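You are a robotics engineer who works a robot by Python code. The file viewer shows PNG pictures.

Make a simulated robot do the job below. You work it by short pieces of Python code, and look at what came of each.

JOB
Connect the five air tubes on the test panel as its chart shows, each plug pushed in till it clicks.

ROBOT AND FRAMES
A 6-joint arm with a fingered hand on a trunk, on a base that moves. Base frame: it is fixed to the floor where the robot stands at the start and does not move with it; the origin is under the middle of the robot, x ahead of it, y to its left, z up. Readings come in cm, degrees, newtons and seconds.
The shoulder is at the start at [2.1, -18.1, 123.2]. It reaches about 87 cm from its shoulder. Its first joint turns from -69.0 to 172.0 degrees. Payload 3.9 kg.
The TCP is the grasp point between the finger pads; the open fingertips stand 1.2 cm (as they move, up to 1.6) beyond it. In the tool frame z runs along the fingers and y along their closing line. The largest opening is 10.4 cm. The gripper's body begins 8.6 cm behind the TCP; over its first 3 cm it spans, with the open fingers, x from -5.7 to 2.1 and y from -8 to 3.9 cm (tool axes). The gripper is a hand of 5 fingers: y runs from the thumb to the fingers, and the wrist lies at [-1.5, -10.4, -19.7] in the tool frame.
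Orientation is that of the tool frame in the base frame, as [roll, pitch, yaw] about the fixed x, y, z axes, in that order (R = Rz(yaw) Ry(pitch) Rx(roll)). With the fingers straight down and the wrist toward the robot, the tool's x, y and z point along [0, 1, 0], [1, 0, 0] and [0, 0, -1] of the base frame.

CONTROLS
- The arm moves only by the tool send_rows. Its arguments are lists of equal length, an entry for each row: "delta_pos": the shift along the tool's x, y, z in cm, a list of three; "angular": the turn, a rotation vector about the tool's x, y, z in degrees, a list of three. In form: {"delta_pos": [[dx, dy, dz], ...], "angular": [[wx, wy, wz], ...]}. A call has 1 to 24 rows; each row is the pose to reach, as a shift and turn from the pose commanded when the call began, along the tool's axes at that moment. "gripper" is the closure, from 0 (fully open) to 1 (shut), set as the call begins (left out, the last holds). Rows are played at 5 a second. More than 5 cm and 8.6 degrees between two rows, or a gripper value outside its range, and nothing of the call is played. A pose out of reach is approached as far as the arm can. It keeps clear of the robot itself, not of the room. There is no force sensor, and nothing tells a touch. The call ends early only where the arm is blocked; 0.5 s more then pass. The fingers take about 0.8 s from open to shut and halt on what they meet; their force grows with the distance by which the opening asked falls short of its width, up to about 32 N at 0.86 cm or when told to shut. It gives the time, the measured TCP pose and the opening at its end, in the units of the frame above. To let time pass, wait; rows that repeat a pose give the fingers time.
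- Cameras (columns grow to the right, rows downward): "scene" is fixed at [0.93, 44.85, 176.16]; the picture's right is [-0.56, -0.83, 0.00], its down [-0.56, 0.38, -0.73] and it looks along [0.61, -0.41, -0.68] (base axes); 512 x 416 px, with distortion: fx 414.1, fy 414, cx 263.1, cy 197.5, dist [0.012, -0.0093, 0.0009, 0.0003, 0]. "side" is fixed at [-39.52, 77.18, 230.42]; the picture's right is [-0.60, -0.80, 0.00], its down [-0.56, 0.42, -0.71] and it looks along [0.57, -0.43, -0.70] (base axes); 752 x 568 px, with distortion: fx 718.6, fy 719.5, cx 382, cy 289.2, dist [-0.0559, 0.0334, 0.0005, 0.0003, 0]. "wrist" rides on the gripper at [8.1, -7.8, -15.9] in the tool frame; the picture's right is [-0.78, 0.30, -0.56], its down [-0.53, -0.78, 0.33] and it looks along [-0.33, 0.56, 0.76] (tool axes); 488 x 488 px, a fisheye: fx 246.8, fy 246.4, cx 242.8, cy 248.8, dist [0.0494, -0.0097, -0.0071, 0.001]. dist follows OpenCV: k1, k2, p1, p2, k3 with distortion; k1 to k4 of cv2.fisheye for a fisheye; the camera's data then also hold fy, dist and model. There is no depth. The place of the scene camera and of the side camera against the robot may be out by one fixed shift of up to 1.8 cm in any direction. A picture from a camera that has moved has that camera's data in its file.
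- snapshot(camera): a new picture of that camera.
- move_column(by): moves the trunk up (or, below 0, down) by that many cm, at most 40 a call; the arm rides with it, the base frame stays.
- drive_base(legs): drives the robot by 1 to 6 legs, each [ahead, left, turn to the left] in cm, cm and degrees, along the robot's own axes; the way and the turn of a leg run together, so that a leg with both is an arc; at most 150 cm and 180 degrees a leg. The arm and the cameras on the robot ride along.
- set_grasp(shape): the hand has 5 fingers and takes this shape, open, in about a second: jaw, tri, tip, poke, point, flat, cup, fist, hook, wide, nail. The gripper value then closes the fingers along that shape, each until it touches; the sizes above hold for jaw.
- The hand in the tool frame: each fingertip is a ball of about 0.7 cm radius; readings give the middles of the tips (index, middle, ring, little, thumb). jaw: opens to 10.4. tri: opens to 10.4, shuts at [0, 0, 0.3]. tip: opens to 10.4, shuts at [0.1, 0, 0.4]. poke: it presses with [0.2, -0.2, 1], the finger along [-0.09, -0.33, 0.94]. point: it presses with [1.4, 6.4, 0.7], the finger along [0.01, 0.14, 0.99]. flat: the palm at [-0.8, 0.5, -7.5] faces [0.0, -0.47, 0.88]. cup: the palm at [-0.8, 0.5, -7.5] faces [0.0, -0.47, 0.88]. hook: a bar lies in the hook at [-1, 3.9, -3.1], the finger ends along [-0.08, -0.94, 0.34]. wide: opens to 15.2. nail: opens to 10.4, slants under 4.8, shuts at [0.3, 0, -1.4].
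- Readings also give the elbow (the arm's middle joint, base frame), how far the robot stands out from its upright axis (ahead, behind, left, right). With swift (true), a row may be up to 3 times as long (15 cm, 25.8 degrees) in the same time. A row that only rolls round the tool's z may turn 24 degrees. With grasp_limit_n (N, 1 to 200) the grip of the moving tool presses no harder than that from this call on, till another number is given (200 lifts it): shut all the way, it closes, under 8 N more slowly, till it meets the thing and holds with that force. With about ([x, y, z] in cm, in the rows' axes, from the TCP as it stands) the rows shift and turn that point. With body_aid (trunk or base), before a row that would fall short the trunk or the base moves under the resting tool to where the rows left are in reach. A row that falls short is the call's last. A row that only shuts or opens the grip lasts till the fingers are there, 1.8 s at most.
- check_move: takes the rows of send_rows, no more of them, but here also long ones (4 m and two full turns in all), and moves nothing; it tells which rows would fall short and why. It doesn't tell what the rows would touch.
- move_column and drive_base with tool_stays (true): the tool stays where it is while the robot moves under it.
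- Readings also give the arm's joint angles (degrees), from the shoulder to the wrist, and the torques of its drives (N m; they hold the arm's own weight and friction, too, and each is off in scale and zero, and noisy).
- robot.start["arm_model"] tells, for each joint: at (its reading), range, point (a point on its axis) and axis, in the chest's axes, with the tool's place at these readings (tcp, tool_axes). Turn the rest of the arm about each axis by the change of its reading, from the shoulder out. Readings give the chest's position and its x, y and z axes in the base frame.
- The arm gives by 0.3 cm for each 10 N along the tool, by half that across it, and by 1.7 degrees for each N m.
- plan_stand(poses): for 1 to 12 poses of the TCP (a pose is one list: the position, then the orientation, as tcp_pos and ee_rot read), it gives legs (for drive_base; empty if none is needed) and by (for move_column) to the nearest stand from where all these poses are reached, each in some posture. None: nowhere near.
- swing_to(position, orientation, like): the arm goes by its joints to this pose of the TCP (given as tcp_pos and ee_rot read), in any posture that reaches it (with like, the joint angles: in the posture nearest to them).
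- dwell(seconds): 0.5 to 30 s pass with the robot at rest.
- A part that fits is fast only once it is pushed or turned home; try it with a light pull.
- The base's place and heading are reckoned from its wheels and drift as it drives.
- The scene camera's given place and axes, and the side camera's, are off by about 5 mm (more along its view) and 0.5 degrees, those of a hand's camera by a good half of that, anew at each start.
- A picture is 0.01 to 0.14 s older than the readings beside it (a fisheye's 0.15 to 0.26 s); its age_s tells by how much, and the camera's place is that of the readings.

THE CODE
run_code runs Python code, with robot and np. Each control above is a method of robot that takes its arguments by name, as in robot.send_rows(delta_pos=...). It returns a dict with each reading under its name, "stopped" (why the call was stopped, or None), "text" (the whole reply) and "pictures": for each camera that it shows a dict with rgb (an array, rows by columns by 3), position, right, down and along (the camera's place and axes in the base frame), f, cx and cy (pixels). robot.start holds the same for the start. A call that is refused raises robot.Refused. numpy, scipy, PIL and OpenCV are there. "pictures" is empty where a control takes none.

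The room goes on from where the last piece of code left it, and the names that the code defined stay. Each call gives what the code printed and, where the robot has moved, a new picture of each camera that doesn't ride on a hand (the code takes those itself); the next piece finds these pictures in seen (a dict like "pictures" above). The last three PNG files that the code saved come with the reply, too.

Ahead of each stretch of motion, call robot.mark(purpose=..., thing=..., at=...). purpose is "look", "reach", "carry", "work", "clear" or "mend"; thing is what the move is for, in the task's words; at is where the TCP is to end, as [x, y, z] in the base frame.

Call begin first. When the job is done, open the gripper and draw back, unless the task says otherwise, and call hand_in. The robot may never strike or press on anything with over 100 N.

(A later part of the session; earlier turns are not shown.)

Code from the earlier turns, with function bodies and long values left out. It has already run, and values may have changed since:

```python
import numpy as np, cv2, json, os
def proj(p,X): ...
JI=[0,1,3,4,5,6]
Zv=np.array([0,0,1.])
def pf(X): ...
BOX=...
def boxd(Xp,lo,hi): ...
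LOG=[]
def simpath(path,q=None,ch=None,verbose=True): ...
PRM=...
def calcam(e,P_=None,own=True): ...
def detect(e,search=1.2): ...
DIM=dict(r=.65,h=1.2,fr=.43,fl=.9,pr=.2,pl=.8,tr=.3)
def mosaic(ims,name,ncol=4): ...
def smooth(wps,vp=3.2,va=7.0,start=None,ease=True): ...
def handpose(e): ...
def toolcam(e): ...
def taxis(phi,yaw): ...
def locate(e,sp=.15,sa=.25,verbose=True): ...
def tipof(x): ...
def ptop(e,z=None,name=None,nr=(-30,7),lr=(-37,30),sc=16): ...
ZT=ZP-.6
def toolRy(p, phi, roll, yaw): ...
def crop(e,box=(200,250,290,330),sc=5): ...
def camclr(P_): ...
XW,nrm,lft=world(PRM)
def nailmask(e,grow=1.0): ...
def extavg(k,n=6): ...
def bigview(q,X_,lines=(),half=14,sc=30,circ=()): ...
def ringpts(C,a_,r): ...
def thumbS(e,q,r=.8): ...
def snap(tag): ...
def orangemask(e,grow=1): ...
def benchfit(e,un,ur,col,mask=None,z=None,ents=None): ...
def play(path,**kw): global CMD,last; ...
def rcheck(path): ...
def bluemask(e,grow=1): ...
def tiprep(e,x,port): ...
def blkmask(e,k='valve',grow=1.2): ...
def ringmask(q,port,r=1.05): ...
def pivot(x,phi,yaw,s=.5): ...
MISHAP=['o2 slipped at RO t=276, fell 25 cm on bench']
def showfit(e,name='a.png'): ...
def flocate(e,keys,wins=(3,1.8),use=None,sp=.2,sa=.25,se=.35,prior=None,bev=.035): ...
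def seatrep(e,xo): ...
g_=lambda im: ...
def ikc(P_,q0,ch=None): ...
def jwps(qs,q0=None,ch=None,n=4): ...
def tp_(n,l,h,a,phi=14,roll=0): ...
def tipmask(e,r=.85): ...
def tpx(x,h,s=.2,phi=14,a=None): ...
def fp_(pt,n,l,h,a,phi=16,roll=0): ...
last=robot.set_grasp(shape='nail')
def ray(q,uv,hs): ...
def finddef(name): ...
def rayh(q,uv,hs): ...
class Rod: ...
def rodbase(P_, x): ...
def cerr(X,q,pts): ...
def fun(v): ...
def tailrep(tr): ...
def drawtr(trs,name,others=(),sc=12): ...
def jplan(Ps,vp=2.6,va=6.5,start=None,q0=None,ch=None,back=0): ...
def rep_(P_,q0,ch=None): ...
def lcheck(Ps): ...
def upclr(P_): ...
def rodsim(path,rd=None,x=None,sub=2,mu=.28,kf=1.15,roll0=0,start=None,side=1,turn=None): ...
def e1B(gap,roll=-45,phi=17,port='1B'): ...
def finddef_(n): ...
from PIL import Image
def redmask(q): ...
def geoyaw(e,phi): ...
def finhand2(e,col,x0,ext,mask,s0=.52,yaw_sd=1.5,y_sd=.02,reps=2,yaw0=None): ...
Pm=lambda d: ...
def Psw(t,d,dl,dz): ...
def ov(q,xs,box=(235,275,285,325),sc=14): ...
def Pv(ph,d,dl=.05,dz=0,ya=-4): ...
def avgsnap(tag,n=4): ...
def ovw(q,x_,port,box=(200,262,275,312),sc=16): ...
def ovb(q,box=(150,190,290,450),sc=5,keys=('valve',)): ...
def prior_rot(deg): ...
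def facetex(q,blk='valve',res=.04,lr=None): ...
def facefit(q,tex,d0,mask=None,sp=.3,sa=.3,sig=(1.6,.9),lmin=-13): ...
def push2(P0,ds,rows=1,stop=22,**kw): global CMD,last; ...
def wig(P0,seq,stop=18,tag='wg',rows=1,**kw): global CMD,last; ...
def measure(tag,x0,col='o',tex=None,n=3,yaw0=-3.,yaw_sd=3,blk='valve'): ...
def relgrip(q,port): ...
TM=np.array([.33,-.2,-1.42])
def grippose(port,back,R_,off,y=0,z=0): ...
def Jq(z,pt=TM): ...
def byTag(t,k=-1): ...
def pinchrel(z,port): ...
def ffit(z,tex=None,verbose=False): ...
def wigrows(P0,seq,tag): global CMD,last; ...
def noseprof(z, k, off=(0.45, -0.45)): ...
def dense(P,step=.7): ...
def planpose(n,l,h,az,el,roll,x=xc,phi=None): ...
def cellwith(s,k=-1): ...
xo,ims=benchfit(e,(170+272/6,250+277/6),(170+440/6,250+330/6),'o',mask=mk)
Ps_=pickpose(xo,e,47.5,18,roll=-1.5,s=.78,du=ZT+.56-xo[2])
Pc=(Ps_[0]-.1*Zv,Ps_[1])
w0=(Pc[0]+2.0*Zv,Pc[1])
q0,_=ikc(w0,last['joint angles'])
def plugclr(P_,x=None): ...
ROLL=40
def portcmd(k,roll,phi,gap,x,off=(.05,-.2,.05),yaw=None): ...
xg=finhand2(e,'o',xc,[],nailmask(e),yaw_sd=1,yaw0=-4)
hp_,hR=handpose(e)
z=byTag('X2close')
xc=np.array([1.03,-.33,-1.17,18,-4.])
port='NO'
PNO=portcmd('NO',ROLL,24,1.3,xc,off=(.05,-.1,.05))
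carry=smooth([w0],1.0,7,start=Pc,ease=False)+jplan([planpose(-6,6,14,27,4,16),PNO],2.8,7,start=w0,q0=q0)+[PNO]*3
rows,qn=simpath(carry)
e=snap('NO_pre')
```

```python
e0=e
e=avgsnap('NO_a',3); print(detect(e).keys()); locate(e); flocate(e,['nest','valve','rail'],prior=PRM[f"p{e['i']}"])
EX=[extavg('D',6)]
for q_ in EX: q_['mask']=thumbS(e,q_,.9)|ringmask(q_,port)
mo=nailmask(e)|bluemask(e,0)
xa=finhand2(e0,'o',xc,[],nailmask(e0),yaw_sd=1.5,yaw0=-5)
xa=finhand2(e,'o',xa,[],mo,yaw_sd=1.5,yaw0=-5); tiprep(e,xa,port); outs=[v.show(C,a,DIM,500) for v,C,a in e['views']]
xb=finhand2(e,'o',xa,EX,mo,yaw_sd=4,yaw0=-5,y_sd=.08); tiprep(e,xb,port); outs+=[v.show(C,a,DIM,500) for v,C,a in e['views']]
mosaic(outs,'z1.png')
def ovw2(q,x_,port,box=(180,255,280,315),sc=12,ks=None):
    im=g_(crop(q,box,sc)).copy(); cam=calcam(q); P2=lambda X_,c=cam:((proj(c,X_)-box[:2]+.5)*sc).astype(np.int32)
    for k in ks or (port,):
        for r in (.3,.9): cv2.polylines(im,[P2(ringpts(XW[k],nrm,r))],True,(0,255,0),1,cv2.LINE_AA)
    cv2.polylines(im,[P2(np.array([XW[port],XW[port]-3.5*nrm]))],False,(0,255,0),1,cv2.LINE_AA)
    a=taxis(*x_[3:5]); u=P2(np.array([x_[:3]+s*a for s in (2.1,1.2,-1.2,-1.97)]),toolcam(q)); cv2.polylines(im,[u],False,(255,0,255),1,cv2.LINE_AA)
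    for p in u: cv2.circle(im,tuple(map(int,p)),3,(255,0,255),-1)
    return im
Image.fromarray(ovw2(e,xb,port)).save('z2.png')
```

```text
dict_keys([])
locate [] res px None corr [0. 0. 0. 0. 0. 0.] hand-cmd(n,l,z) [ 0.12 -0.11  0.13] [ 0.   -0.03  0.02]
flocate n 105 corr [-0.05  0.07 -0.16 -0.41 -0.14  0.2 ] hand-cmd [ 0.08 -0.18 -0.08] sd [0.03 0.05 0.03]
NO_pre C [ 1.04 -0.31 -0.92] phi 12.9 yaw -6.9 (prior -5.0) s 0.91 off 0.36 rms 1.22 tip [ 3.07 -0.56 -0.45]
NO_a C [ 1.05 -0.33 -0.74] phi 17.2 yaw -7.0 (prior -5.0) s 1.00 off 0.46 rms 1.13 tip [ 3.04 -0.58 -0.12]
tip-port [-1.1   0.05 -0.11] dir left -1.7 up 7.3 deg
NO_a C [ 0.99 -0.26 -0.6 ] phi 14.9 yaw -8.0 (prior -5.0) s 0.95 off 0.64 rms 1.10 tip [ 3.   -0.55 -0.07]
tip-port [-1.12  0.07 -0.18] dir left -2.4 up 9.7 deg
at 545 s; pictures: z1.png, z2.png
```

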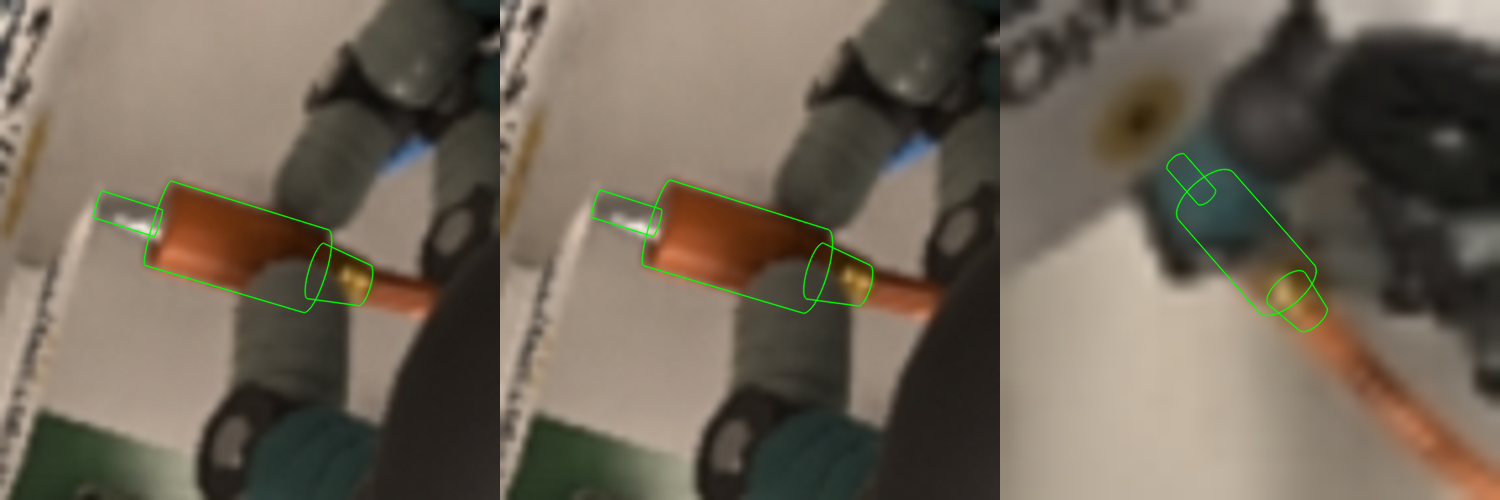

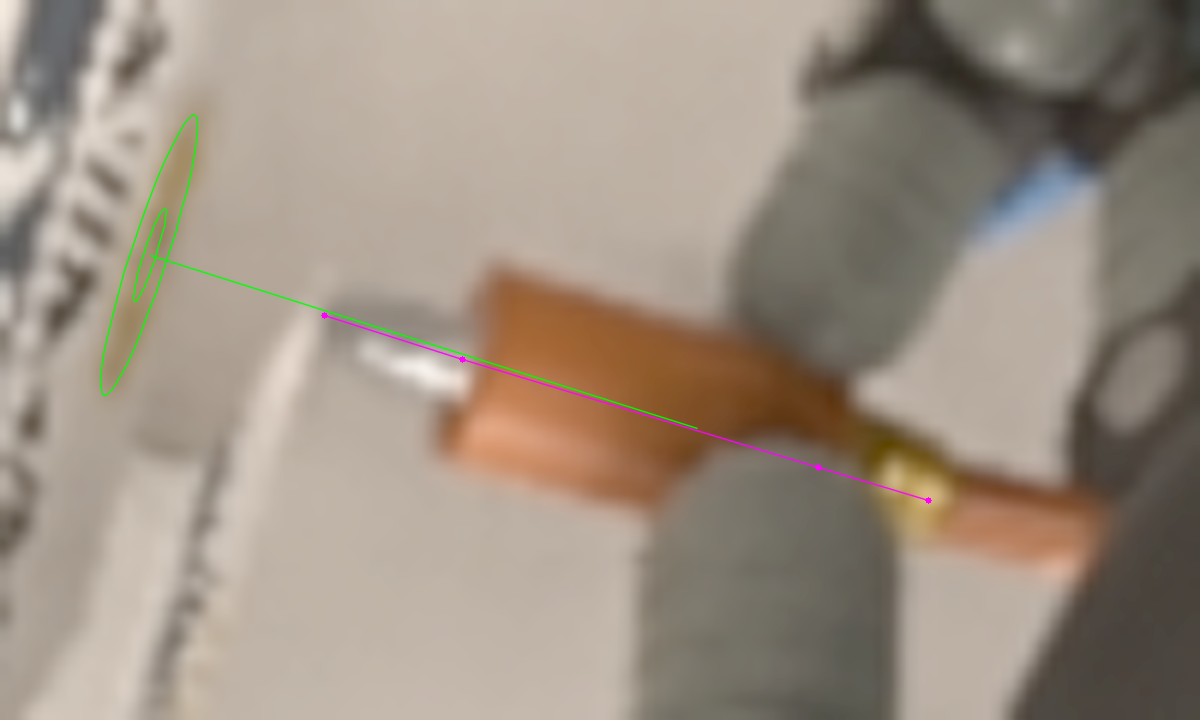

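```python
src=finddef_('finhand2').replace('+.02)/y_sd','+.07)/y_sd'); exec(src)
e=avgsnap('NO_a2',3); flocate(e,['nest','valve','rail'],prior=[-.05,.07,-.16,-.4,-.14,.2]); mo=nailmask(e)|bluemask(e,0)
cands=[]
for y0 in (-4,-7,-10):
    x_=finhand2(e,'o',pivot(xa,17+(y0+7)*1.9,y0,s=1),[],mo,yaw_sd=.4,yaw0=y0,y_sd=.01,reps=3); tiprep(e,x_,port); cands.append(x_)
x_=finhand2(e,'o',cands[1],[],mo,yaw_sd=6,yaw0=-6,y_sd=.01,reps=3); tiprep(e,x_,port)
D=extavg('D',12); hp_,hR=handpose(e); cols=[(0,255,0),(255,0,255),(0,255,255)]
lines=[(np.array([hp_+hR@(c[:3]+s*taxis(*c[3:5])) for s in (2.1,-1.2,-1.97,-3.5)]),k) for c,k in zip(cands,cols)]+[(ringpts(XW[port],nrm,.9),(255,255,255))]
Image.fromarray(g_(bigview(D,XW[port]-2.5*nrm,lines,half=18,sc=26))).save('z1.png')
```

```text
flocate n 107 corr [-0.06  0.08 -0.16 -0.46 -0.15  0.19] hand-cmd [ 0.08 -0.19 -0.08] sd [0.03 0.05 0.03]
NO_a2 C [ 1.   -0.32 -0.74] phi 24.9 yaw -3.9 (prior -4.0) s 1.01 off 0.35 rms 1.18 tip [ 2.9  -0.46  0.14]
tip-port [-1.12  0.15 -0.42] dir left 0.7 up -0.6 deg
NO_a2 C [ 1.1  -0.39 -0.85] phi 16.8 yaw -7.3 (prior -7.0) s 1.02 off 0.35 rms 1.16 tip [ 3.1  -0.65 -0.25]
tip-port [-1.09  0.02  0.03] dir left -1.8 up 7.8 deg
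NO_a2 C [ 1.18 -0.44 -0.96] phi 10.2 yaw -10.1 (prior -10.0) s 1.05 off 0.34 rms 1.16 tip [ 3.22 -0.81 -0.59]
tip-port [-1.11 -0.09  0.41] dir left -3.5 up 14.5 deg
NO_a2 C [ 1.16 -0.43 -0.94] phi 11.1 yaw -9.7 (prior -6.0) s 1.03 off 0.35 rms 1.16 tip [ 3.19 -0.78 -0.54]
tip-port [-1.12 -0.07  0.35] dir left -3.4 up 13.6 deg
at 545 s; pictures: z1.png
```

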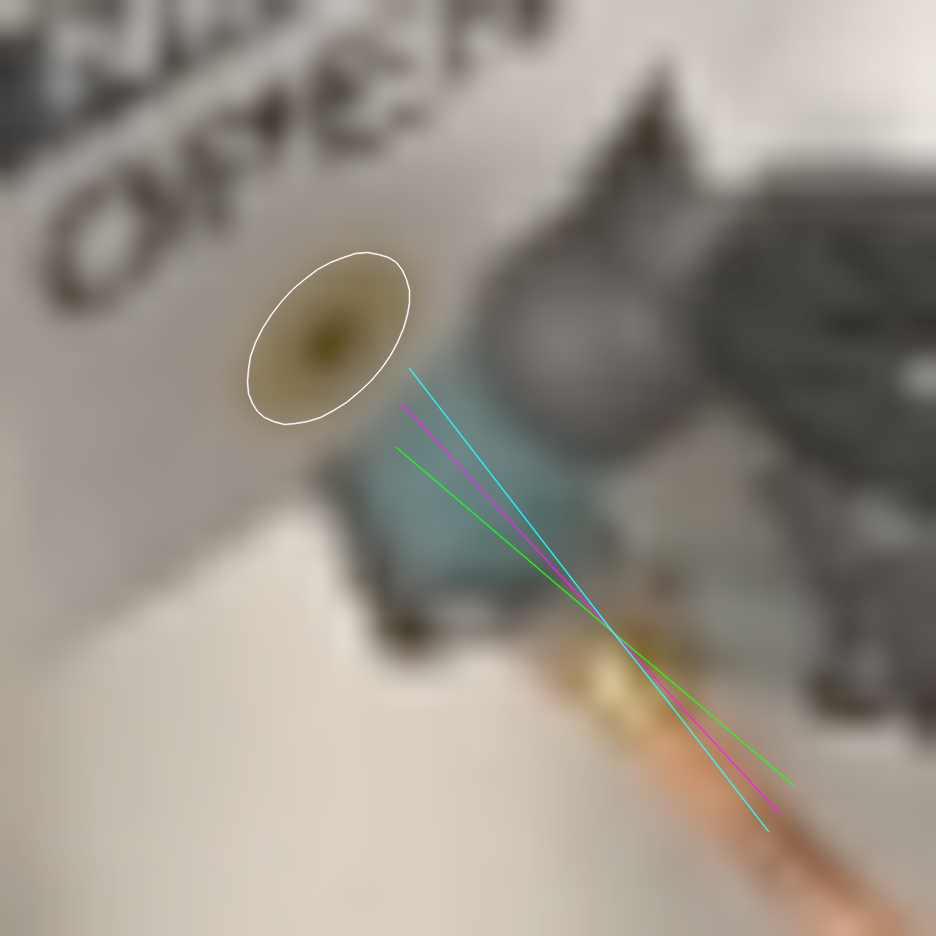

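```python
for t,col in (('X1close2','o'),('X2close','o'),('RO_a','o'),('RO_b','o'),('ROnear2','o'),('RC_0','b'),('RC_2','b'),('RC_3','b'),('RC_5','b')):
    z=byTag(t); xt=np.array(z['x']).copy() if 'x' in z else xc; keep={k:z[k] for k in ('x','off','views') if k in z}
    m_=nailmask(z)|(bluemask(z,0) if col=='o' else orangemask(z,0))
    if t[0]=='R' and pf(calcam(z)['position'])[0]>-.3: m_=m_|blkmask(z,'rail')
    print('   ref',xt.round(2),tipof(xt).round(2))
    finhand2(z,col,xt,[],m_,yaw_sd=30,yaw0=-6,y_sd=.02,reps=3); z.update(keep)
for k in range(2):
    z=avgsnap('NO_a3',4); PRM[f"p{z['i']}"]=PRM[f"p{e['i']}"].copy()
    for c in (cands[0],cands[2]): x_=finhand2(z,'o',c,[],nailmask(z)|bluemask(z,0),yaw_sd=30,yaw0=-6,y_sd=.02,reps=4); tiprep(z,x_,port)
```

```text
ref [ 1.08 -0.27 -1.04 17.87 -4.03] [ 3.08 -0.42 -0.4 ]
X1close2 C [ 1.14 -0.33 -1.17] phi 17.8 yaw -4.1 (prior -6.0) s 0.85 off 0.06 rms 1.11 tip [ 3.14 -0.48 -0.53]
   ref [ 0.71 -0.19 -1.06 22.91 -5.12] [ 2.63 -0.38 -0.24]
X2close C [ 0.72 -0.22 -1.13] phi 26.2 yaw -3.5 (prior -6.0) s 0.50 off 0.06 rms 1.17 tip [ 2.6  -0.35 -0.2 ]
   ref [ 0.95 -0.25 -1.3  13.79 -2.72] [ 2.98 -0.35 -0.8 ]
RO_a C [ 1.01 -0.32 -1.44] phi 13.6 yaw -3.0 (prior -6.0) s 0.64 off -0.19 rms 1.86 tip [ 3.04 -0.43 -0.94]
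   ref [ 0.93 -0.31 -1.35 11.86 -6.54] [ 2.98 -0.55 -0.92]
RO_b C [ 1.02 -0.35 -1.45] phi 12.3 yaw -5.8 (prior -6.0) s 0.67 off -0.18 rms 1.65 tip [ 3.06 -0.56 -1.01]
   ref [ 0.68 -0.35 -0.81 16.24 -3.42] [ 2.69 -0.48 -0.22]
ROnear2 C [ 0.6  -0.3  -0.66] phi 15.8 yaw -3.4 (prior -6.0) s 0.47 off 0.66 rms 2.03 tip [ 2.62 -0.43 -0.09]
   ref [ 0.82 -0.3  -1.51  5.2  -7.81] [ 2.89 -0.58 -1.32]
RC_0 C [ 0.88 -0.36 -1.63] phi 0.6 yaw -9.6 (prior -6.0) s 0.54 off -0.21 rms 1.31 tip [ 2.95 -0.71 -1.61]
   ref [ 0.84 -0.36 -1.55 -4.57 -6.72] [ 2.92 -0.61 -1.71]
RC_2 C [ 0.8  -0.33 -1.48] phi -5.4 yaw -7.0 (prior -6.0) s 0.47 off -0.01 rms 1.16 tip [ 2.88 -0.59 -1.68]
   ref [ 0.92 -0.37 -1.66 -8.16 -4.46] [ 2.99 -0.54 -1.96]
RC_3 C [ 0.92 -0.37 -1.66] phi -8.2 yaw -4.5 (prior -6.0) s 0.64 off -0.11 rms 1.48 tip [ 2.99 -0.54 -1.96]
   ref [  0.87  -0.33  -1.65 -11.91  -6.75] [ 2.91 -0.57 -2.08]
RC_5 C [ 0.91 -0.36 -1.72] phi -12.4 yaw -6.9 (prior -6.0) s 0.66 off -0.12 rms 1.58 tip [ 2.95 -0.62 -2.17]
NO_a3 C [ 1.16 -0.44 -0.95] phi 10.2 yaw -10.1 (prior -6.0) s 1.03 off 0.34 rms 1.13 tip [ 3.2  -0.8  -0.59]
tip-port [-1.13 -0.09  0.4 ] dir left -3.6 up 14.5 deg
NO_a3 C [ 1.18 -0.44 -0.96] phi 10.2 yaw -10.1 (prior -6.0) s 1.05 off 0.34 rms 1.13 tip [ 3.22 -0.81 -0.59]
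tip-port [-1.11 -0.09  0.41] dir left -3.5 up 14.5 deg
NO_a3 C [ 1.15 -0.42 -0.92] phi 11.7 yaw -9.4 (prior -6.0) s 1.03 off 0.35 rms 1.13 tip [ 3.18 -0.76 -0.5 ]
tip-port [-1.11 -0.06  0.3 ] dir left -3.2 up 13.0 deg
NO_a3 C [ 1.18 -0.44 -0.96] phi 10.2 yaw -10.1 (prior -6.0) s 1.05 off 0.34 rms 1.14 tip [ 3.22 -0.81 -0.59]
tip-port [-1.11 -0.09  0.41] dir left -3.5 up 14.5 deg
at 545 s; pictures: none, as the robot has not moved
```

```python
Pd=(Pc[0]+.2*Zv,Pc[1]); wd=(Pc[0]+1.8*Zv,Pc[1])
down=jplan([planpose(-6,6,14,27,4,16),wd],3.2,8)
down=down[:-1]+smooth([Pd],.8,7,start=down[-2],ease=False)+[Pd]
rows,qn=simpath(down); print(len(down),[plugclr(p,cands[2])[0] for p in down]); assert rows[:,9].min()>3
robot.mark(purpose='mend',thing='orange plug creeping out of the pinch: set it on the bench and grip anew',at=list(map(float,Pd[0])))
play(down,gripper=1.0,grasp_limit_n=7)
e=snap('X1down'); Image.fromarray(g_(crop(e,(170,220,310,350),6))).save('z1.png')
for n in ('rebase','chest','curchest','pose_of'): print(finddef_(n))
```

```text
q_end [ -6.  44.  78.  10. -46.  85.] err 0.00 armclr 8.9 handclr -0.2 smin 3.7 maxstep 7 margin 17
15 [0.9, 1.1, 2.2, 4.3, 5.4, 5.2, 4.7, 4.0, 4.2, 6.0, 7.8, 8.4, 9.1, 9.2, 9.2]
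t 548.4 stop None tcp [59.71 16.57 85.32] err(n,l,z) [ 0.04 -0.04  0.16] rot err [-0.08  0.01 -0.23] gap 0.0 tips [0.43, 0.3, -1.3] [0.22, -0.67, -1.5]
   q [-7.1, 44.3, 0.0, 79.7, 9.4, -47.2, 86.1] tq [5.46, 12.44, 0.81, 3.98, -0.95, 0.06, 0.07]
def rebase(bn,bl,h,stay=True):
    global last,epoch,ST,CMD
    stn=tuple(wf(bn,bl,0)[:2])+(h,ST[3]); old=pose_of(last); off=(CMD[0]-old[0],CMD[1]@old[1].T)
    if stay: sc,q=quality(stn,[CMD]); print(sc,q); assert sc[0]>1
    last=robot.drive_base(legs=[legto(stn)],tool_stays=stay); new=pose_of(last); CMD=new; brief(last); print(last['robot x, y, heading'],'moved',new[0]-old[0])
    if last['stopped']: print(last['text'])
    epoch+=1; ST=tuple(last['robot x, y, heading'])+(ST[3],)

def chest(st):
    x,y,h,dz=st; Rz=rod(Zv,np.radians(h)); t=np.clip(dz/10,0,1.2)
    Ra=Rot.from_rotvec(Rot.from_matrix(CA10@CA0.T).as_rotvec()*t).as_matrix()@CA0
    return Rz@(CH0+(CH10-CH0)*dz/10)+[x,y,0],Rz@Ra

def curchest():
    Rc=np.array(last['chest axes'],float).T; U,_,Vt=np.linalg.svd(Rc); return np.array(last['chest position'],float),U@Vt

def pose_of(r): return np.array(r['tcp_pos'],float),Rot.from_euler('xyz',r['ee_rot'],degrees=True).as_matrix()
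at 548 s; pictures: scene, side, z1.png
```

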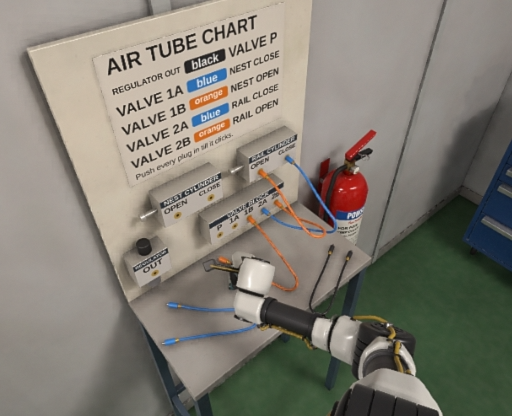

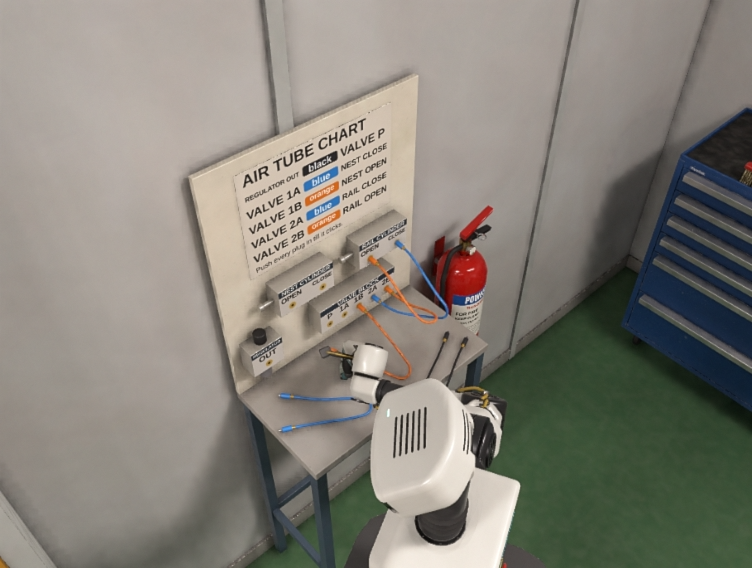

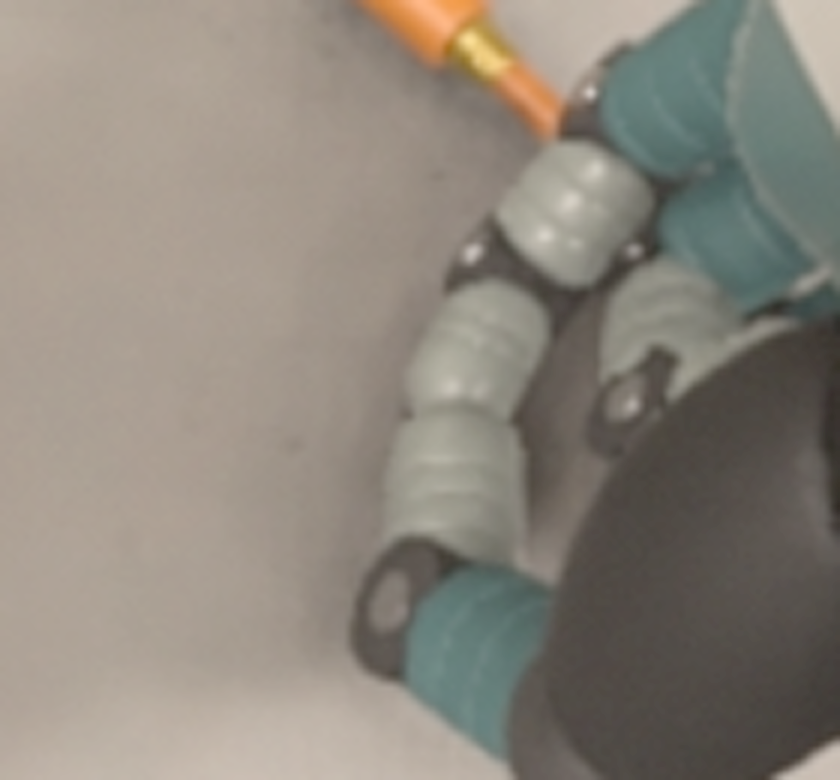

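```python
MISHAP.append('orange2 plug for NEST OPEN crept out of the pinch and fell onto the bench while being taken back down')
e=avgsnap('X1fell',3); detect(e); locate(e); flocate(e,['valve'],prior=PRM[f"p{e['i']}"]); EX=[extavg(k,4) for k in 'SD']
Image.fromarray(e['rgb']).resize((976,976),Image.LANCZOS).save('w.png')
Image.fromarray(np.vstack([ptop(EX[0],sc=14),ptop(e,sc=14)])).save('b.png')
```

```text
locate ['P', '1A'] res px 0.01 corr [ 0.02 -0.17  0.02  0.21  0.01 -0.12] hand-cmd(n,l,z) [ 0.03 -0.16  0.15] [ 0.13  0.02 -0.35]
flocate n 65 corr [ 0.04 -0.17 -0.02  0.13 -0.11 -0.18] hand-cmd [ 0.07 -0.19  0.13] sd [0.07 0.03 0.05]
at 548 s; pictures: w.png, b.png
```

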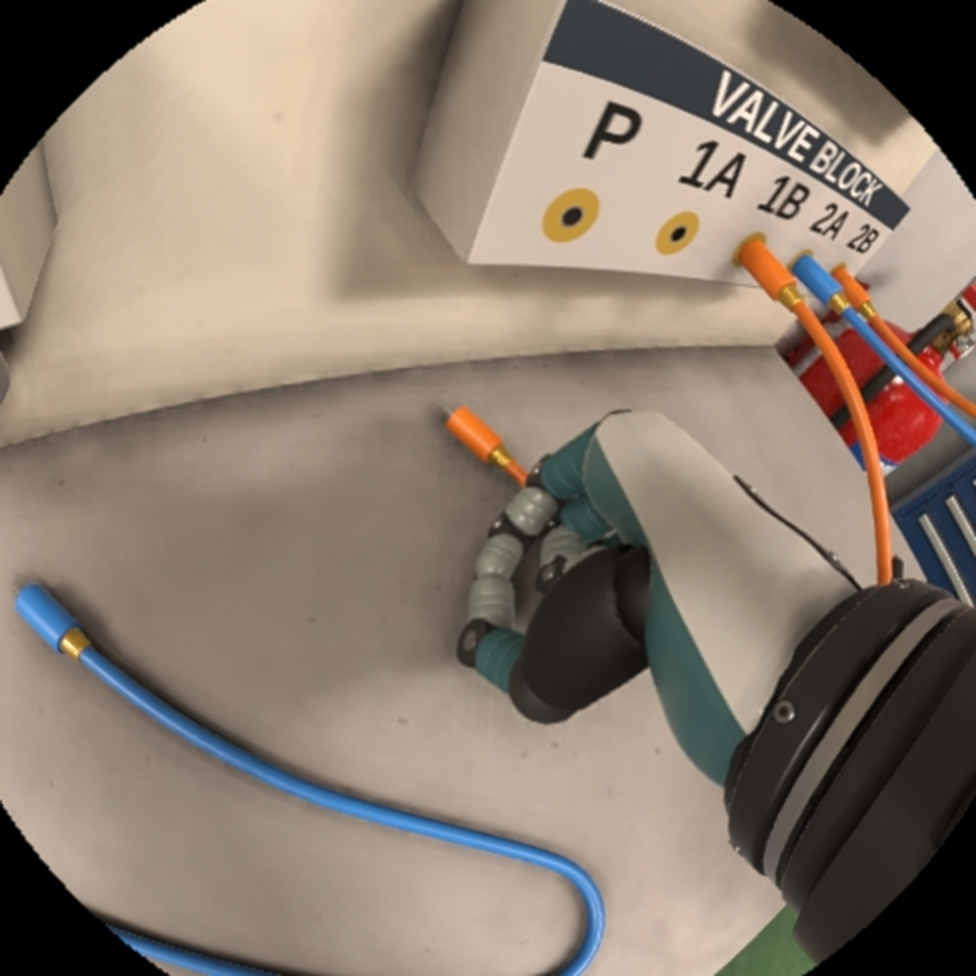

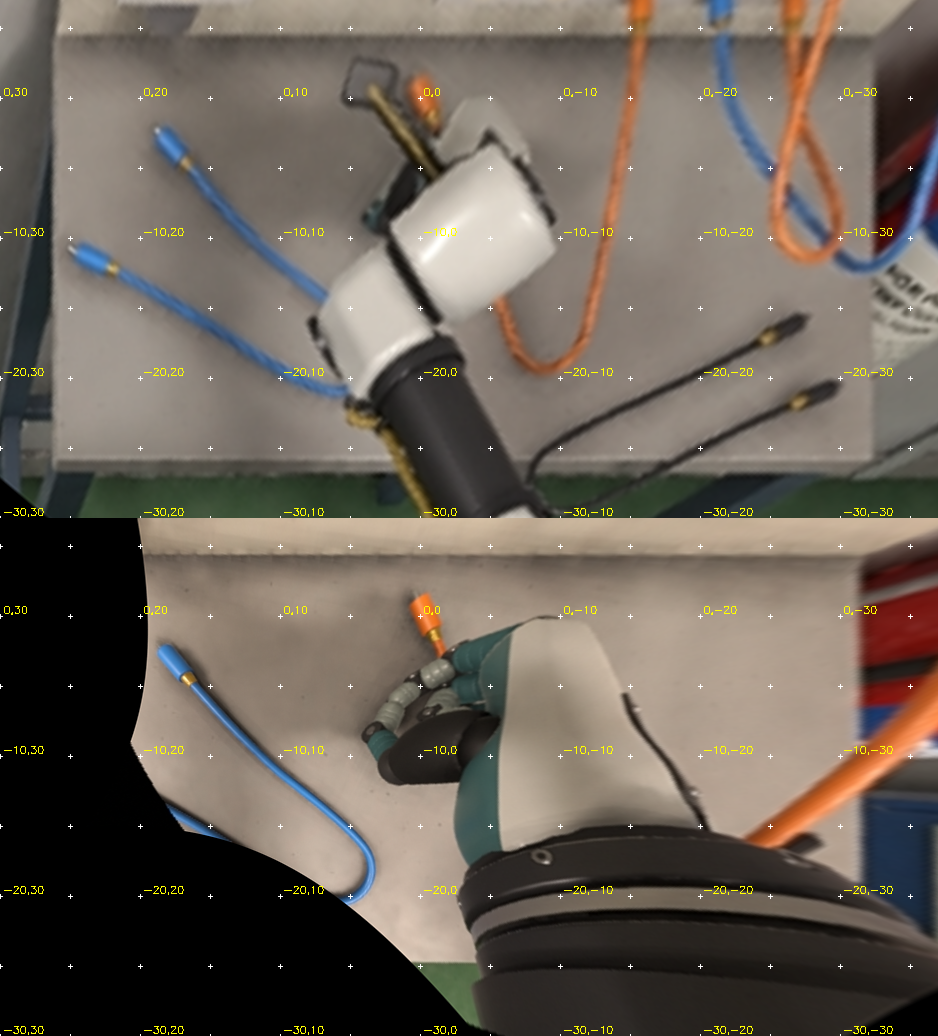

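```python
import io,contextlib
xo,ims=benchfit(e,(228,208),(246,224),'o'); eF=e; xF=xo.copy()
on=False
for z in LOG:
    t=z.get('tag','')
    if t in('g22','glift','g5','near2','pre2A_2','o1up','o1up2','o1hang','2Bpre','2Bnear','ROpre','ROnear','ROpre2','ROnear2','RO_a','b1close','b1close2','RCarr','RC_0','X2close','o2_1B_pre','o2_1B_avg','X1close2','NO_pre','NO_a','bAclose2') and z['i']>40:
        im=z['rgb'][275:295,228:245].reshape(-1,3).mean(0); col='b' if im[2]>im[0] else 'o'; keep={k:z[k] for k in ('x','off','views') if k in z}
        m_=nailmask(z)|(bluemask(z,0) if col=='o' else orangemask(z,0)); f=io.StringIO()
        try:
            with contextlib.redirect_stdout(f): x_=finhand2(z,col,np.array([.8,-.3,-1.25,18,-4.]),[],m_,yaw_sd=4,yaw0=-4,y_sd=.02,reps=3)
            d=z['tips'][0]-z['tips'][4]; hp_,hR=handpose(z)
            print(z['i'],col,f.getvalue().strip()[:95],'| tips',z['tips'][0],z['tips'][4],'h %.2f'%(pf(hp_+hR@TM)[2]-ZT),'tilt %.0f'%np.degrees(np.arcsin(hR[2,0])))
        except Exception as ex: print(t,ex)
        z.update(keep)
```

```text
plug n,l,h [ 0.21 -0.52  0.55] dir 25.7 el 1.8
85 b g5 C [ 0.94 -0.22 -1.1 ] phi 11.8 yaw 1.2 (prior -4.0) s 0.73 off 0.21 rms 0.74 tip [ 3.   -0.1 | tips [ 0.35  1.02 -1.41] [ 0.2  -1.35 -1.51] h 0.85 tilt 13
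86 b g22 C [ 0.97 -0.21 -1.17] phi 16.8 yaw 1.6 (prior -4.0) s 0.65 off 0.07 rms 0.69 tip [ 2.98 -0. | tips [ 0.39  0.96 -1.31] [ 0.35 -1.26 -1.54] h 0.86 tilt 13
87 b glift C [ 0.93 -0.26 -1.23] phi 6.7 yaw -4.0 (prior -4.0) s 0.59 off 0.13 rms 1.00 tip [ 3.01 - | tips [ 0.39  0.96 -1.31] [ 0.35 -1.26 -1.54] h 3.11 tilt 13
88 b pre2A_2 C [ 1.02 -0.35 -1.34] phi 6.9 yaw -3.9 (prior -4.0) s 0.74 off 0.02 rms 1.50 tip [ 3.1  | tips [ 0.36  0.78 -1.32] [ 0.23 -1.24 -1.58] h 11.40 tilt 4
89 b near2 C [ 0.98 -0.29 -1.17] phi 8.5 yaw -2.4 (prior -4.0) s 0.62 off 0.16 rms 1.80 tip [ 3.05 - | tips [ 0.36  0.78 -1.32] [ 0.43 -1.18 -1.53] h 11.48 tilt 2
106 o g5 C [ 0.88 -0.26 -1.2 ] phi 7.9 yaw 9.6 (prior -4.0) s 0.58 off 0.32 rms 1.23 tip [ 2.93  0.09 | tips [ 0.39  0.72 -1.57] [ 0.28 -1.26 -1.62] h 1.47 tilt 23
107 o glift C [ 0.11 -0.22 -0.79] phi 33.4 yaw -3.0 (prior -4.0) s 0.07 off 0.92 rms 1.97 tip [ 1.86  | tips [ 0.82  0.35 -1.59] [ 0.29 -0.62 -1.6 ] h 3.32 tilt 23
114 o g5 C [ 1.03 -0.36 -1.57] phi 10.4 yaw -3.7 (prior -4.0) s 0.68 off -0.16 rms 1.43 tip [ 3.1  -0 | tips [ 0.42  0.96 -1.41] [ 0.27 -1.44 -1.65] h 0.71 tilt 18
115 o glift C [ 0.83 -0.26 -1.31] phi 14.0 yaw -3.9 (prior -4.0) s 0.60 off 0.05 rms 1.53 tip [ 2.87  | tips [ 0.37  0.89 -1.4 ] [ 0.16 -1.2  -1.6 ] h 2.92 tilt 18
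116 o o1up C [ 0.84 -0.19 -1.26] phi 13.8 yaw 3.3 (prior -4.0) s 0.51 off 0.13 rms 2.21 tip [ 2.87 -0 | tips [ 0.37  0.89 -1.4 ] [ 0.37 -1.18 -1.61] h 30.92 tilt 50
117 o o1up2 C [ 0.9  -0.29 -1.24] phi 12.7 yaw -1.0 (prior -4.0) s 0.55 off 0.06 rms 2.78 tip [ 2.95  | tips [ 0.49  0.78 -1.34] [ 0.27 -1.22 -1.5 ] h 46.59 tilt 77
120 o o1hang C [ 0.92 -0.22 -1.15] phi 11.6 yaw 6.1 (prior -4.0) s 0.54 off 0.16 rms 1.65 tip [ 2.96  | tips [ 0.41  0.79 -1.38] [ 0.42 -1.2  -1.44] h 43.35 tilt 72
121 o 2Bpre C [ 1.01 -0.32 -1.35] phi 1.2 yaw -2.2 (prior -4.0) s 0.60 off 0.04 rms 2.58 tip [ 3.11 - | tips [ 0.41  0.79 -1.38] [ 0.42 -1.2  -1.44] h 11.11 tilt 2
122 o 2Bnear C [ 0.86 -0.33 -1.25] phi 5.4 yaw -4.5 (prior -4.0) s 0.55 off 0.12 rms 1.91 tip [ 2.95  | tips [ 0.41  0.79 -1.38] [ 0.26 -1.2  -1.47] h 11.27 tilt 1
144 o g5 C [ 0.78 -0.29 -1.03] phi 19.2 yaw -4.2 (prior -4.0) s 0.57 off 0.29 rms 1.20 tip [ 2.75 -0. | tips [ 0.42  0.95 -1.43] [ 0.25 -1.36 -1.56] h 1.04 tilt 23
145 o glift C [ 0.85 -0.34 -1.13] phi 15.6 yaw -3.5 (prior -4.0) s 0.63 off 0.14 rms 1.24 tip [ 2.87  | tips [ 0.32  0.9  -1.31] [ 0.25 -1.36 -1.56] h 3.30 tilt 23
146 o ROpre C [ 0.77 -0.28 -0.97] phi 10.8 yaw -8.3 (prior -4.0) s 0.54 off 0.31 rms 1.39 tip [ 2.81  | tips [ 0.47  0.99 -1.22] [ 0.16 -1.24 -1.53] h 25.18 tilt 4
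147 o ROnear C [ 0.63 -0.27 -0.72] phi 11.5 yaw -7.5 (prior -4.0) s 0.42 off 0.64 rms 1.58 tip [ 2.67 | tips [ 0.45  0.94 -1.28] [ 0.27 -1.21 -1.59] h 25.39 tilt -1
159 o g5 C [ 0.92 -0.39 -1.18] phi 18.5 yaw -4.4 (prior -4.0) s 0.59 off 0.06 rms 1.09 tip [ 2.91 -0. | tips [ 0.38  0.79 -1.33] [ 0.4  -1.33 -1.5 ] h 0.60 tilt 23
160 o glift C [ 0.99 -0.49 -1.32] phi 15.3 yaw -4.6 (prior -4.0) s 0.64 off -0.08 rms 1.07 tip [ 3.01 | tips [ 0.48  0.65 -1.29] [ 0.25 -1.39 -1.52] h 2.95 tilt 23
161 o ROpre2 C [ 0.87 -0.48 -1.31] phi 10.2 yaw -8.3 (prior -4.0) s 0.56 off 0.00 rms 1.38 tip [ 2.92 | tips [ 0.48  0.65 -1.29] [ 0.19 -1.29 -1.52] h 25.56 tilt 0
162 o ROnear2 C [ 0.52 -0.31 -1.1 ] phi -8.2 yaw -9.5 (prior -4.0) s 0.15 off 0.33 rms 1.61 tip [ 2.5 | tips [ 0.3   0.82 -1.21] [ 0.37 -1.22 -1.62] h 25.10 tilt -1
168 o g5 C [ 0.97 -0.22 -1.47] phi 14.5 yaw -1.6 (prior -4.0) s 0.63 off -0.11 rms 1.10 tip [ 3.01 -0 | tips [ 0.34  1.   -1.44] [ 0.33 -1.27 -1.6 ] h 0.63 tilt 18
169 o RO_a C [ 1.04 -0.41 -1.61] phi 0.1 yaw -9.0 (prior -4.0) s 0.72 off -0.21 rms 2.06 tip [ 3.12 - | tips [ 0.32  0.85 -1.35] [ 0.37 -1.28 -1.45] h 25.21 tilt -2
188 b b1close C [ 1.24 -0.33 -2.2 ] phi 6.9 yaw -7.3 (prior -4.0) s 0.88 off -0.77 rms 1.03 tip [ 3.3 | tips [ 0.29  1.26 -1.38] [ 0.29 -1.58 -1.68] h 0.67 tilt 18
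189 b b1close2 C [ 0.87 -0.35 -1.51] phi 16.8 yaw -4.5 (prior -4.0) s 0.55 off -0.21 rms 1.09 tip [ 2 | tips [ 0.31  0.95 -1.33] [ 0.26 -1.42 -1.61] h 0.63 tilt 18
190 b RCarr C [ 0.89 -0.33 -1.56] phi 6.9 yaw -7.1 (prior -4.0) s 0.53 off -0.20 rms 1.26 tip [ 2.95  | tips [ 0.45  0.9  -1.29] [ 0.25 -1.32 -1.56] h 25.59 tilt 0
191 b RC_0 C [ 0.88 -0.36 -1.62] phi 4.1 yaw -8.2 (prior -4.0) s 0.53 off -0.23 rms 1.26 tip [ 2.95 - | tips [ 0.45  0.9  -1.29] [ 0.25 -1.32 -1.56] h 25.33 tilt 0
246 b bAclose2 C [ 0.95 -0.6  -1.66] phi 15.6 yaw -5.4 (prior -4.0) s 0.58 off -0.32 rms 0.99 tip [ 2 | tips [ 0.36  0.72 -1.45] [ 0.26 -1.66 -1.55] h 0.48 tilt 18
255 o X2close C [ 0.76 -0.24 -1.16] phi 22.1 yaw -5.6 (prior -4.0) s 0.52 off 0.06 rms 1.15 tip [ 2.6 | tips [ 0.31  1.05 -1.32] [ 0.31 -1.28 -1.48] h 0.64 tilt 18
256 o o2_1B_pre C [ 0.93 -0.38 -1.52] phi -0.7 yaw -10.2 (prior -4.0) s 0.62 off -0.12 rms 3.62 tip [ | tips [ 0.35  0.88 -1.31] [ 0.31 -1.28 -1.48] h 11.19 tilt 16
263 o o2_1B_avg C [ 1.   -0.37 -1.47] phi -7.3 yaw -8.5 (prior -4.0) s 0.69 off 0.01 rms 3.63 tip [ 3 | tips [ 0.35  0.88 -1.31] [ 0.31 -1.28 -1.48] h 11.19 tilt 16
349 o X1close2 C [ 1.13 -0.32 -1.15] phi 18.4 yaw -3.8 (prior -4.0) s 0.84 off 0.07 rms 1.11 tip [ 3. | tips [ 0.39  0.98 -1.38] [ 0.32 -1.37 -1.58] h 0.55 tilt 18
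350 o X1close2 C [ 1.11 -0.31 -1.12] phi 19.9 yaw -3.1 (prior -4.0) s 0.83 off 0.08 rms 1.12 tip [ 3. | tips [ 0.39  0.98 -1.38] [ 0.32 -1.37 -1.58] h 0.58 tilt 18
351 o NO_pre C [ 1.1  -0.46 -1.24] phi -1.3 yaw -13.1 (prior -4.0) s 0.89 off 0.25 rms 1.24 tip [ 3.1 | tips [ 0.31  0.92 -1.31] [ 0.17 -1.29 -1.64] h 25.32 tilt 16
352 o NO_a C [ 1.14 -0.41 -0.91] phi 12.8 yaw -8.9 (prior -4.0) s 1.03 off 0.35 rms 1.13 tip [ 3.17 - | tips [ 0.31  0.92 -1.31] [ 0.17 -1.29 -1.64] h 25.32 tilt 16
353 o NO_a C [ 1.13 -0.4  -0.89] phi 12.3 yaw -9.0 (prior -4.0) s 1.02 off 0.38 rms 1.15 tip [ 3.16 - | tips [ 0.31  0.92 -1.31] [ 0.17 -1.29 -1.64] h 25.32 tilt 16
354 o NO_a C [ 1.14 -0.38 -0.83] phi 15.6 yaw -7.6 (prior -4.0) s 1.06 off 0.37 rms 1.13 tip [ 3.15 - | tips [ 0.31  0.92 -1.31] [ 0.17 -1.29 -1.64] h 25.12 tilt 16
at 548 s; pictures: none, as the robot has not moved
```

```python
for z in LOG:
    if z['i'] in (111,112,113,114,115,157,158,159,160,165,166,167,168,185,186,187,188,189,244,245,246,253,254,255) or z.get('tag') in ('X1pre','X1seat','X1close','X1close2'):
        if 'cmd' not in z: print(z['i'],z['tag'],'no cmd'); continue
        hp_,hR=handpose(z); th=[(hp_+hR@t)[2]-ZT for t in z['tips'][[0,4]]]; cm=z['cmd']
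        print(z['i'],'%-9s'%z['tag'],'*' if f"p{z['i']}" in PRM else ' ','cmd h %.2f'%((cm[0]+cm[1]@TM)[2]-ZT),'read h %.2f'%((z['tcp']+z['R']@TM)[2]-ZT),'hand h %.2f'%((hp_+hR@TM)[2]-ZT),'tips h',np.round(th,2),'roll %.1f'%np.degrees(np.arcsin(hR[2,1])),'tq',z['tq'][JI] if 'tq' in z else '', z['tips'][0],z['tips'][4])
print(cellwith("'o2i'"))
print(cellwith("'RO_a'") if False else cellwith("insert('RO'"))
```

```text
111 pre_o1n     cmd h 5.34 read h 5.54 hand h 5.54 tips h [5.51 5.53] roll -0.0 tq [17.15  1.28  6.93 -1.3   0.33  0.05] [ 0.22  1.96 -1.43] [ 0.22 -2.02 -1.46]
112 pre_o1n2  * cmd h 5.34 read h 5.54 hand h 5.54 tips h [5.51 5.53] roll -0.0 tq [17.15  1.28  6.93 -1.3   0.33  0.05] [ 0.22  1.96 -1.43] [ 0.22 -2.02 -1.46]
113 g0          cmd h 0.61 read h 0.71 hand h 0.71 tips h [0.68 0.72] roll -0.2 tq [16.87  0.79  7.48 -1.38  0.12  0.12] [ 0.22  1.96 -1.43] [ 0.22 -2.02 -1.46]
114 g5          cmd h 0.61 read h 0.71 hand h 0.71 tips h [0.73 0.92] roll -0.2 tq [17.35  0.9   7.06 -1.37  0.13  0.08] [ 0.42  0.96 -1.41] [ 0.27 -1.44 -1.65]
115 glift       cmd h 3.00 read h 2.92 hand h 2.92 tips h [2.91 3.05] roll -0.2 tq [17.7   0.55  6.72 -1.41  0.22  0.09] [ 0.37  0.89 -1.4 ] [ 0.16 -1.2  -1.6 ]
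157 o2e       * cmd h 0.67 read h 0.75 hand h 0.73 tips h [0.65 0.92] roll -2.7 tq  [ 0.33  1.82 -1.43] [ 0.33 -1.98 -1.53]
158 g0          cmd h 0.59 read h 0.80 hand h 0.80 tips h [0.64 0.91] roll -0.1 tq [10.05  1.45  5.01 -0.79  0.15 -0.03] [ 0.18  1.89 -1.32] [ 0.31 -1.9  -1.55]
159 g5          cmd h 0.59 read h 0.60 hand h 0.60 tips h [0.53 0.7 ] roll -0.1 tq [10.75  2.2   5.44 -1.19  0.18  0.02] [ 0.38  0.79 -1.33] [ 0.4  -1.33 -1.5 ]
160 glift     * cmd h 2.98 read h 2.89 hand h 2.95 tips h [2.89 3.  ] roll 0.1 tq [13.21  1.98  6.76 -1.19  0.57  0.09] [ 0.48  0.65 -1.29] [ 0.25 -1.39 -1.52]
165 o2g       * cmd h 0.60 read h 1.18 hand h 1.05 tips h [1.14 1.21] roll 1.4 tq  [ 0.35  1.8  -1.45] [ 0.3  -1.91 -1.64]
166 pre_o2h   * cmd h 3.30 read h 3.22 hand h 3.29 tips h [3.32 3.31] roll 1.3 tq  [ 0.28  1.96 -1.42] [ 0.19 -1.81 -1.53]
167 o2i       * cmd h 0.46 read h 0.62 hand h 0.68 tips h [0.72 0.82] roll 1.5 tq  [ 0.28  1.96 -1.42] [ 0.19 -1.93 -1.66]
168 g5          cmd h 0.34 read h 0.63 hand h 0.63 tips h [0.68 0.77] roll 1.5 tq [10.86  1.44  5.81 -1.06  0.33  0.07] [ 0.34  1.   -1.44] [ 0.33 -1.27 -1.6 ]
185 b1pre     * cmd h 3.90 read h 4.04 hand h 3.98 tips h [3.93 3.97] roll 0.4 tq [14.14  1.98  7.29 -1.36  0.22  0.11] [ 0.17  2.02 -1.42] [ 0.18 -2.01 -1.5 ]
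186 b1sl      * cmd h 0.84 read h 0.95 hand h 0.92 tips h [0.94 0.89] roll 1.9 tq [16.08  0.05  7.09 -1.42  0.23  0.14] [ 0.17  2.02 -1.42] [ 0.18 -2.01 -1.5 ]
187 b1seat    * cmd h 0.42 read h 0.73 hand h 0.67 tips h [0.68 0.71] roll 1.6 tq [14.52  0.36  5.84 -0.99  0.2   0.14] [ 0.17  2.02 -1.42] [ 0.16 -2.01 -1.57]
188 b1close     cmd h 0.30 read h 0.67 hand h 0.67 tips h [0.65 0.87] roll 1.4 tq [13.77  1.4   4.89 -0.95 -0.08  0.03] [ 0.29  1.26 -1.38] [ 0.29 -1.58 -1.68]
189 b1close2    cmd h 0.30 read h 0.63 hand h 0.63 tips h [0.57 0.75] roll 1.6 tq [13.08  0.89  5.39 -0.82 -0.18  0.04] [ 0.31  0.95 -1.33] [ 0.26 -1.42 -1.61]
244 bApre3    * cmd h 3.86 read h 3.87 hand h 3.87 tips h [4.09 3.93] roll 0.1 tq [10.02 10.26  6.37 -1.27  0.37  0.09] [ 0.29  1.34 -1.66] [ 0.18 -1.64 -1.53]
245 bAseat2   * cmd h 0.45 read h 0.70 hand h 0.64 tips h [0.61 0.7 ] roll 1.3 tq [ 9.27  9.37  5.45 -0.84  0.1   0.03] [ 0.19  2.12 -1.38] [ 0.14 -2.09 -1.59]
246 bAclose2    cmd h 0.32 read h 0.48 hand h 0.48 tips h [0.54 0.54] roll 1.4 tq [ 8.14  9.12  5.14 -0.95  0.12  0.04] [ 0.36  0.72 -1.45] [ 0.26 -1.66 -1.55]
253 X2pre     * cmd h 3.85 read h 3.96 hand h 3.92 tips h [3.84 3.99] roll 0.2 tq [ 6.   13.83  4.18 -1.01  0.46  0.13] [ 0.15  1.89 -1.39] [ 0.26 -1.99 -1.52]
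254 X2seat    * cmd h 0.65 read h 0.69 hand h 0.73 tips h [0.68 0.75] roll 1.4 tq [ 6.11 13.04  4.34 -1.06  0.32  0.04] [ 0.15  1.98 -1.37] [ 0.18 -2.06 -1.54]
255 X2close     cmd h 0.32 read h 0.64 hand h 0.64 tips h [0.57 0.66] roll 1.5 tq [ 5.46 12.19  3.32 -0.7   0.29 -0.03] [ 0.31  1.05 -1.32] [ 0.31 -1.28 -1.48]
343 X1pre       cmd h 3.66 read h 3.95 hand h 3.95 tips h [3.95 3.99] roll 1.4 tq [ 6.51 13.52  4.15 -1.21  0.25  0.1 ] [ 0.22  2.   -1.4 ] [ 0.29 -2.03 -1.53]
344 X1pre       cmd h 3.66 read h 3.95 hand h 3.95 tips h [3.95 3.99] roll 1.4 tq [ 6.51 13.52  4.15 -1.21  0.25  0.1 ] [ 0.22  2.   -1.4 ] [ 0.29 -2.03 -1.53]
345 X1pre     * cmd h 3.66 read h 3.95 hand h 3.77 tips h [3.78 3.82] roll 1.5 tq [ 6.51 13.52  4.15 -1.21  0.25  0.1 ] [ 0.22  2.   -1.4 ] [ 0.29 -2.03 -1.53]
346 X1seat      cmd h 0.39 read h 0.71 hand h 0.71 tips h [0.71 0.75] roll 1.4 tq [ 5.56 12.43  3.76 -0.87  0.1   0.01] [ 0.22  2.   -1.4 ] [ 0.29 -2.03 -1.53]
347 X1seat    * cmd h 0.39 read h 0.71 hand h 0.68 tips h [0.68 0.72] roll 1.6 tq [ 5.56 12.43  3.76 -0.87  0.1   0.01] [ 0.22  2.   -1.4 ] [ 0.29 -2.03 -1.53]
348 X1close     cmd h 0.29 read h 0.55 hand h 0.55 tips h [0.56 0.67] roll 1.4 tq [ 5.31 13.03  4.06 -0.88  0.05  0.06] [ 0.39  0.98 -1.38] [ 0.32 -1.37 -1.58]
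349 X1close2    cmd h 0.29 read h 0.55 hand h 0.55 tips h [0.56 0.66] roll 1.5 tq [ 5.18 12.86  3.83 -1.01  0.01  0.07] [ 0.39  0.98 -1.38] [ 0.32 -1.37 -1.58]
350 X1close2  * cmd h 0.29 read h 0.55 hand h 0.58 tips h [0.6 0.7] roll 1.6 tq [ 5.18 12.86  3.83 -1.01  0.01  0.07] [ 0.39  0.98 -1.38] [ 0.32 -1.37 -1.58]
for z in LOG:
    if z['i'] in (111,112,113,114,115,157,158,159,160,165,166,167,168,185,186,187,188,189,244,245,246,253,254,255) or z.get('tag') in ('X1pre','X1seat','X1close','X1close2'):
        if 'cmd' not in z: print(z['i'],z['tag'],'no cmd'); continue
        hp_,hR=handpose(z); th=[(hp_+hR@t)[2]-ZT for t in z['tips'][[0,4]]]; cm=z['cmd']
        print(z['i'],'%-9s'%z['tag'],'*' if f"p{z['i']}" in PRM else ' ','cmd h %.2f'%((cm[0]+cm[1]@TM)[2]-ZT),'read h %.2f'%((z['tcp']+z['R']@TM)[2]-ZT),'hand h %.2f'%((hp_+hR@TM)[2]-ZT),'tips h',np.round(th,2),'roll %.1f'%np.degrees(np.arcsin(hR[2,1])),'tq',z['tq'][JI] if 'tq' in z else '', z['tips'][0],z['tips'][4])
print(cellwith("'o2i'"))
print(cellwith("'RO_a'") if False else cellwith("insert('RO'"))
for z in LOG:
    if z['i'] in (111,112,113,114,115,157,158,159,160,165,166,167,168,185,186,187,188,189,244,245,246,253,254,255) or z.get('tag') in ('X1pre','X1seat','X1close','X1close2'):
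        if 'cmd' not in z: print(z['i'],z['tag'],'no cmd'); continue
        hp_,hR=handpose(z); th=[(hp_+hR@t)[2]-ZT for t in z['tips'][[0,4]]]; cm=z['cmd']
        print(z['i'],'%-9s'%z['tag'],'*' if f"p{z['i']}" in PRM else ' ','cmd h %.2f'%((cm[0]+cm[1]@TM)[2]-ZT),'read h %.2f'%((z['tcp']+z['R']@TM)[2]-ZT),'hand h %.2f'%((hp_+hR@TM)[2]-ZT),'tips h',np.round(th,2),'roll %.1f'%np.degrees(np.arcsin(hR[2,1])),'tq',z['tq'][JI] if 'tq' in z else '', z['tips'][0],z['tips'][4])
print(cellwith("'o2i'"))
print(cellwith("'RO_a'") if False else cellwith("insert('RO'"))
at 548 s; pictures: none, as the robot has not moved
```

```python
byI=lambda i:[z for z in LOG if z['i']==i][0]
ims=[]
for i in (113,114,167,168,187,188,189,246,254,255,347,350):
    z=byI(i); im=g_(crop(z,(200,245,290,335),5)).copy(); cv2.putText(im,f"{i} {z['tag']}",(5,20),0,.7,(0,0,255),2); ims.append(im)
mosaic(ims,'z1.png')
```

```text
at 548 s; pictures: z1.png
```

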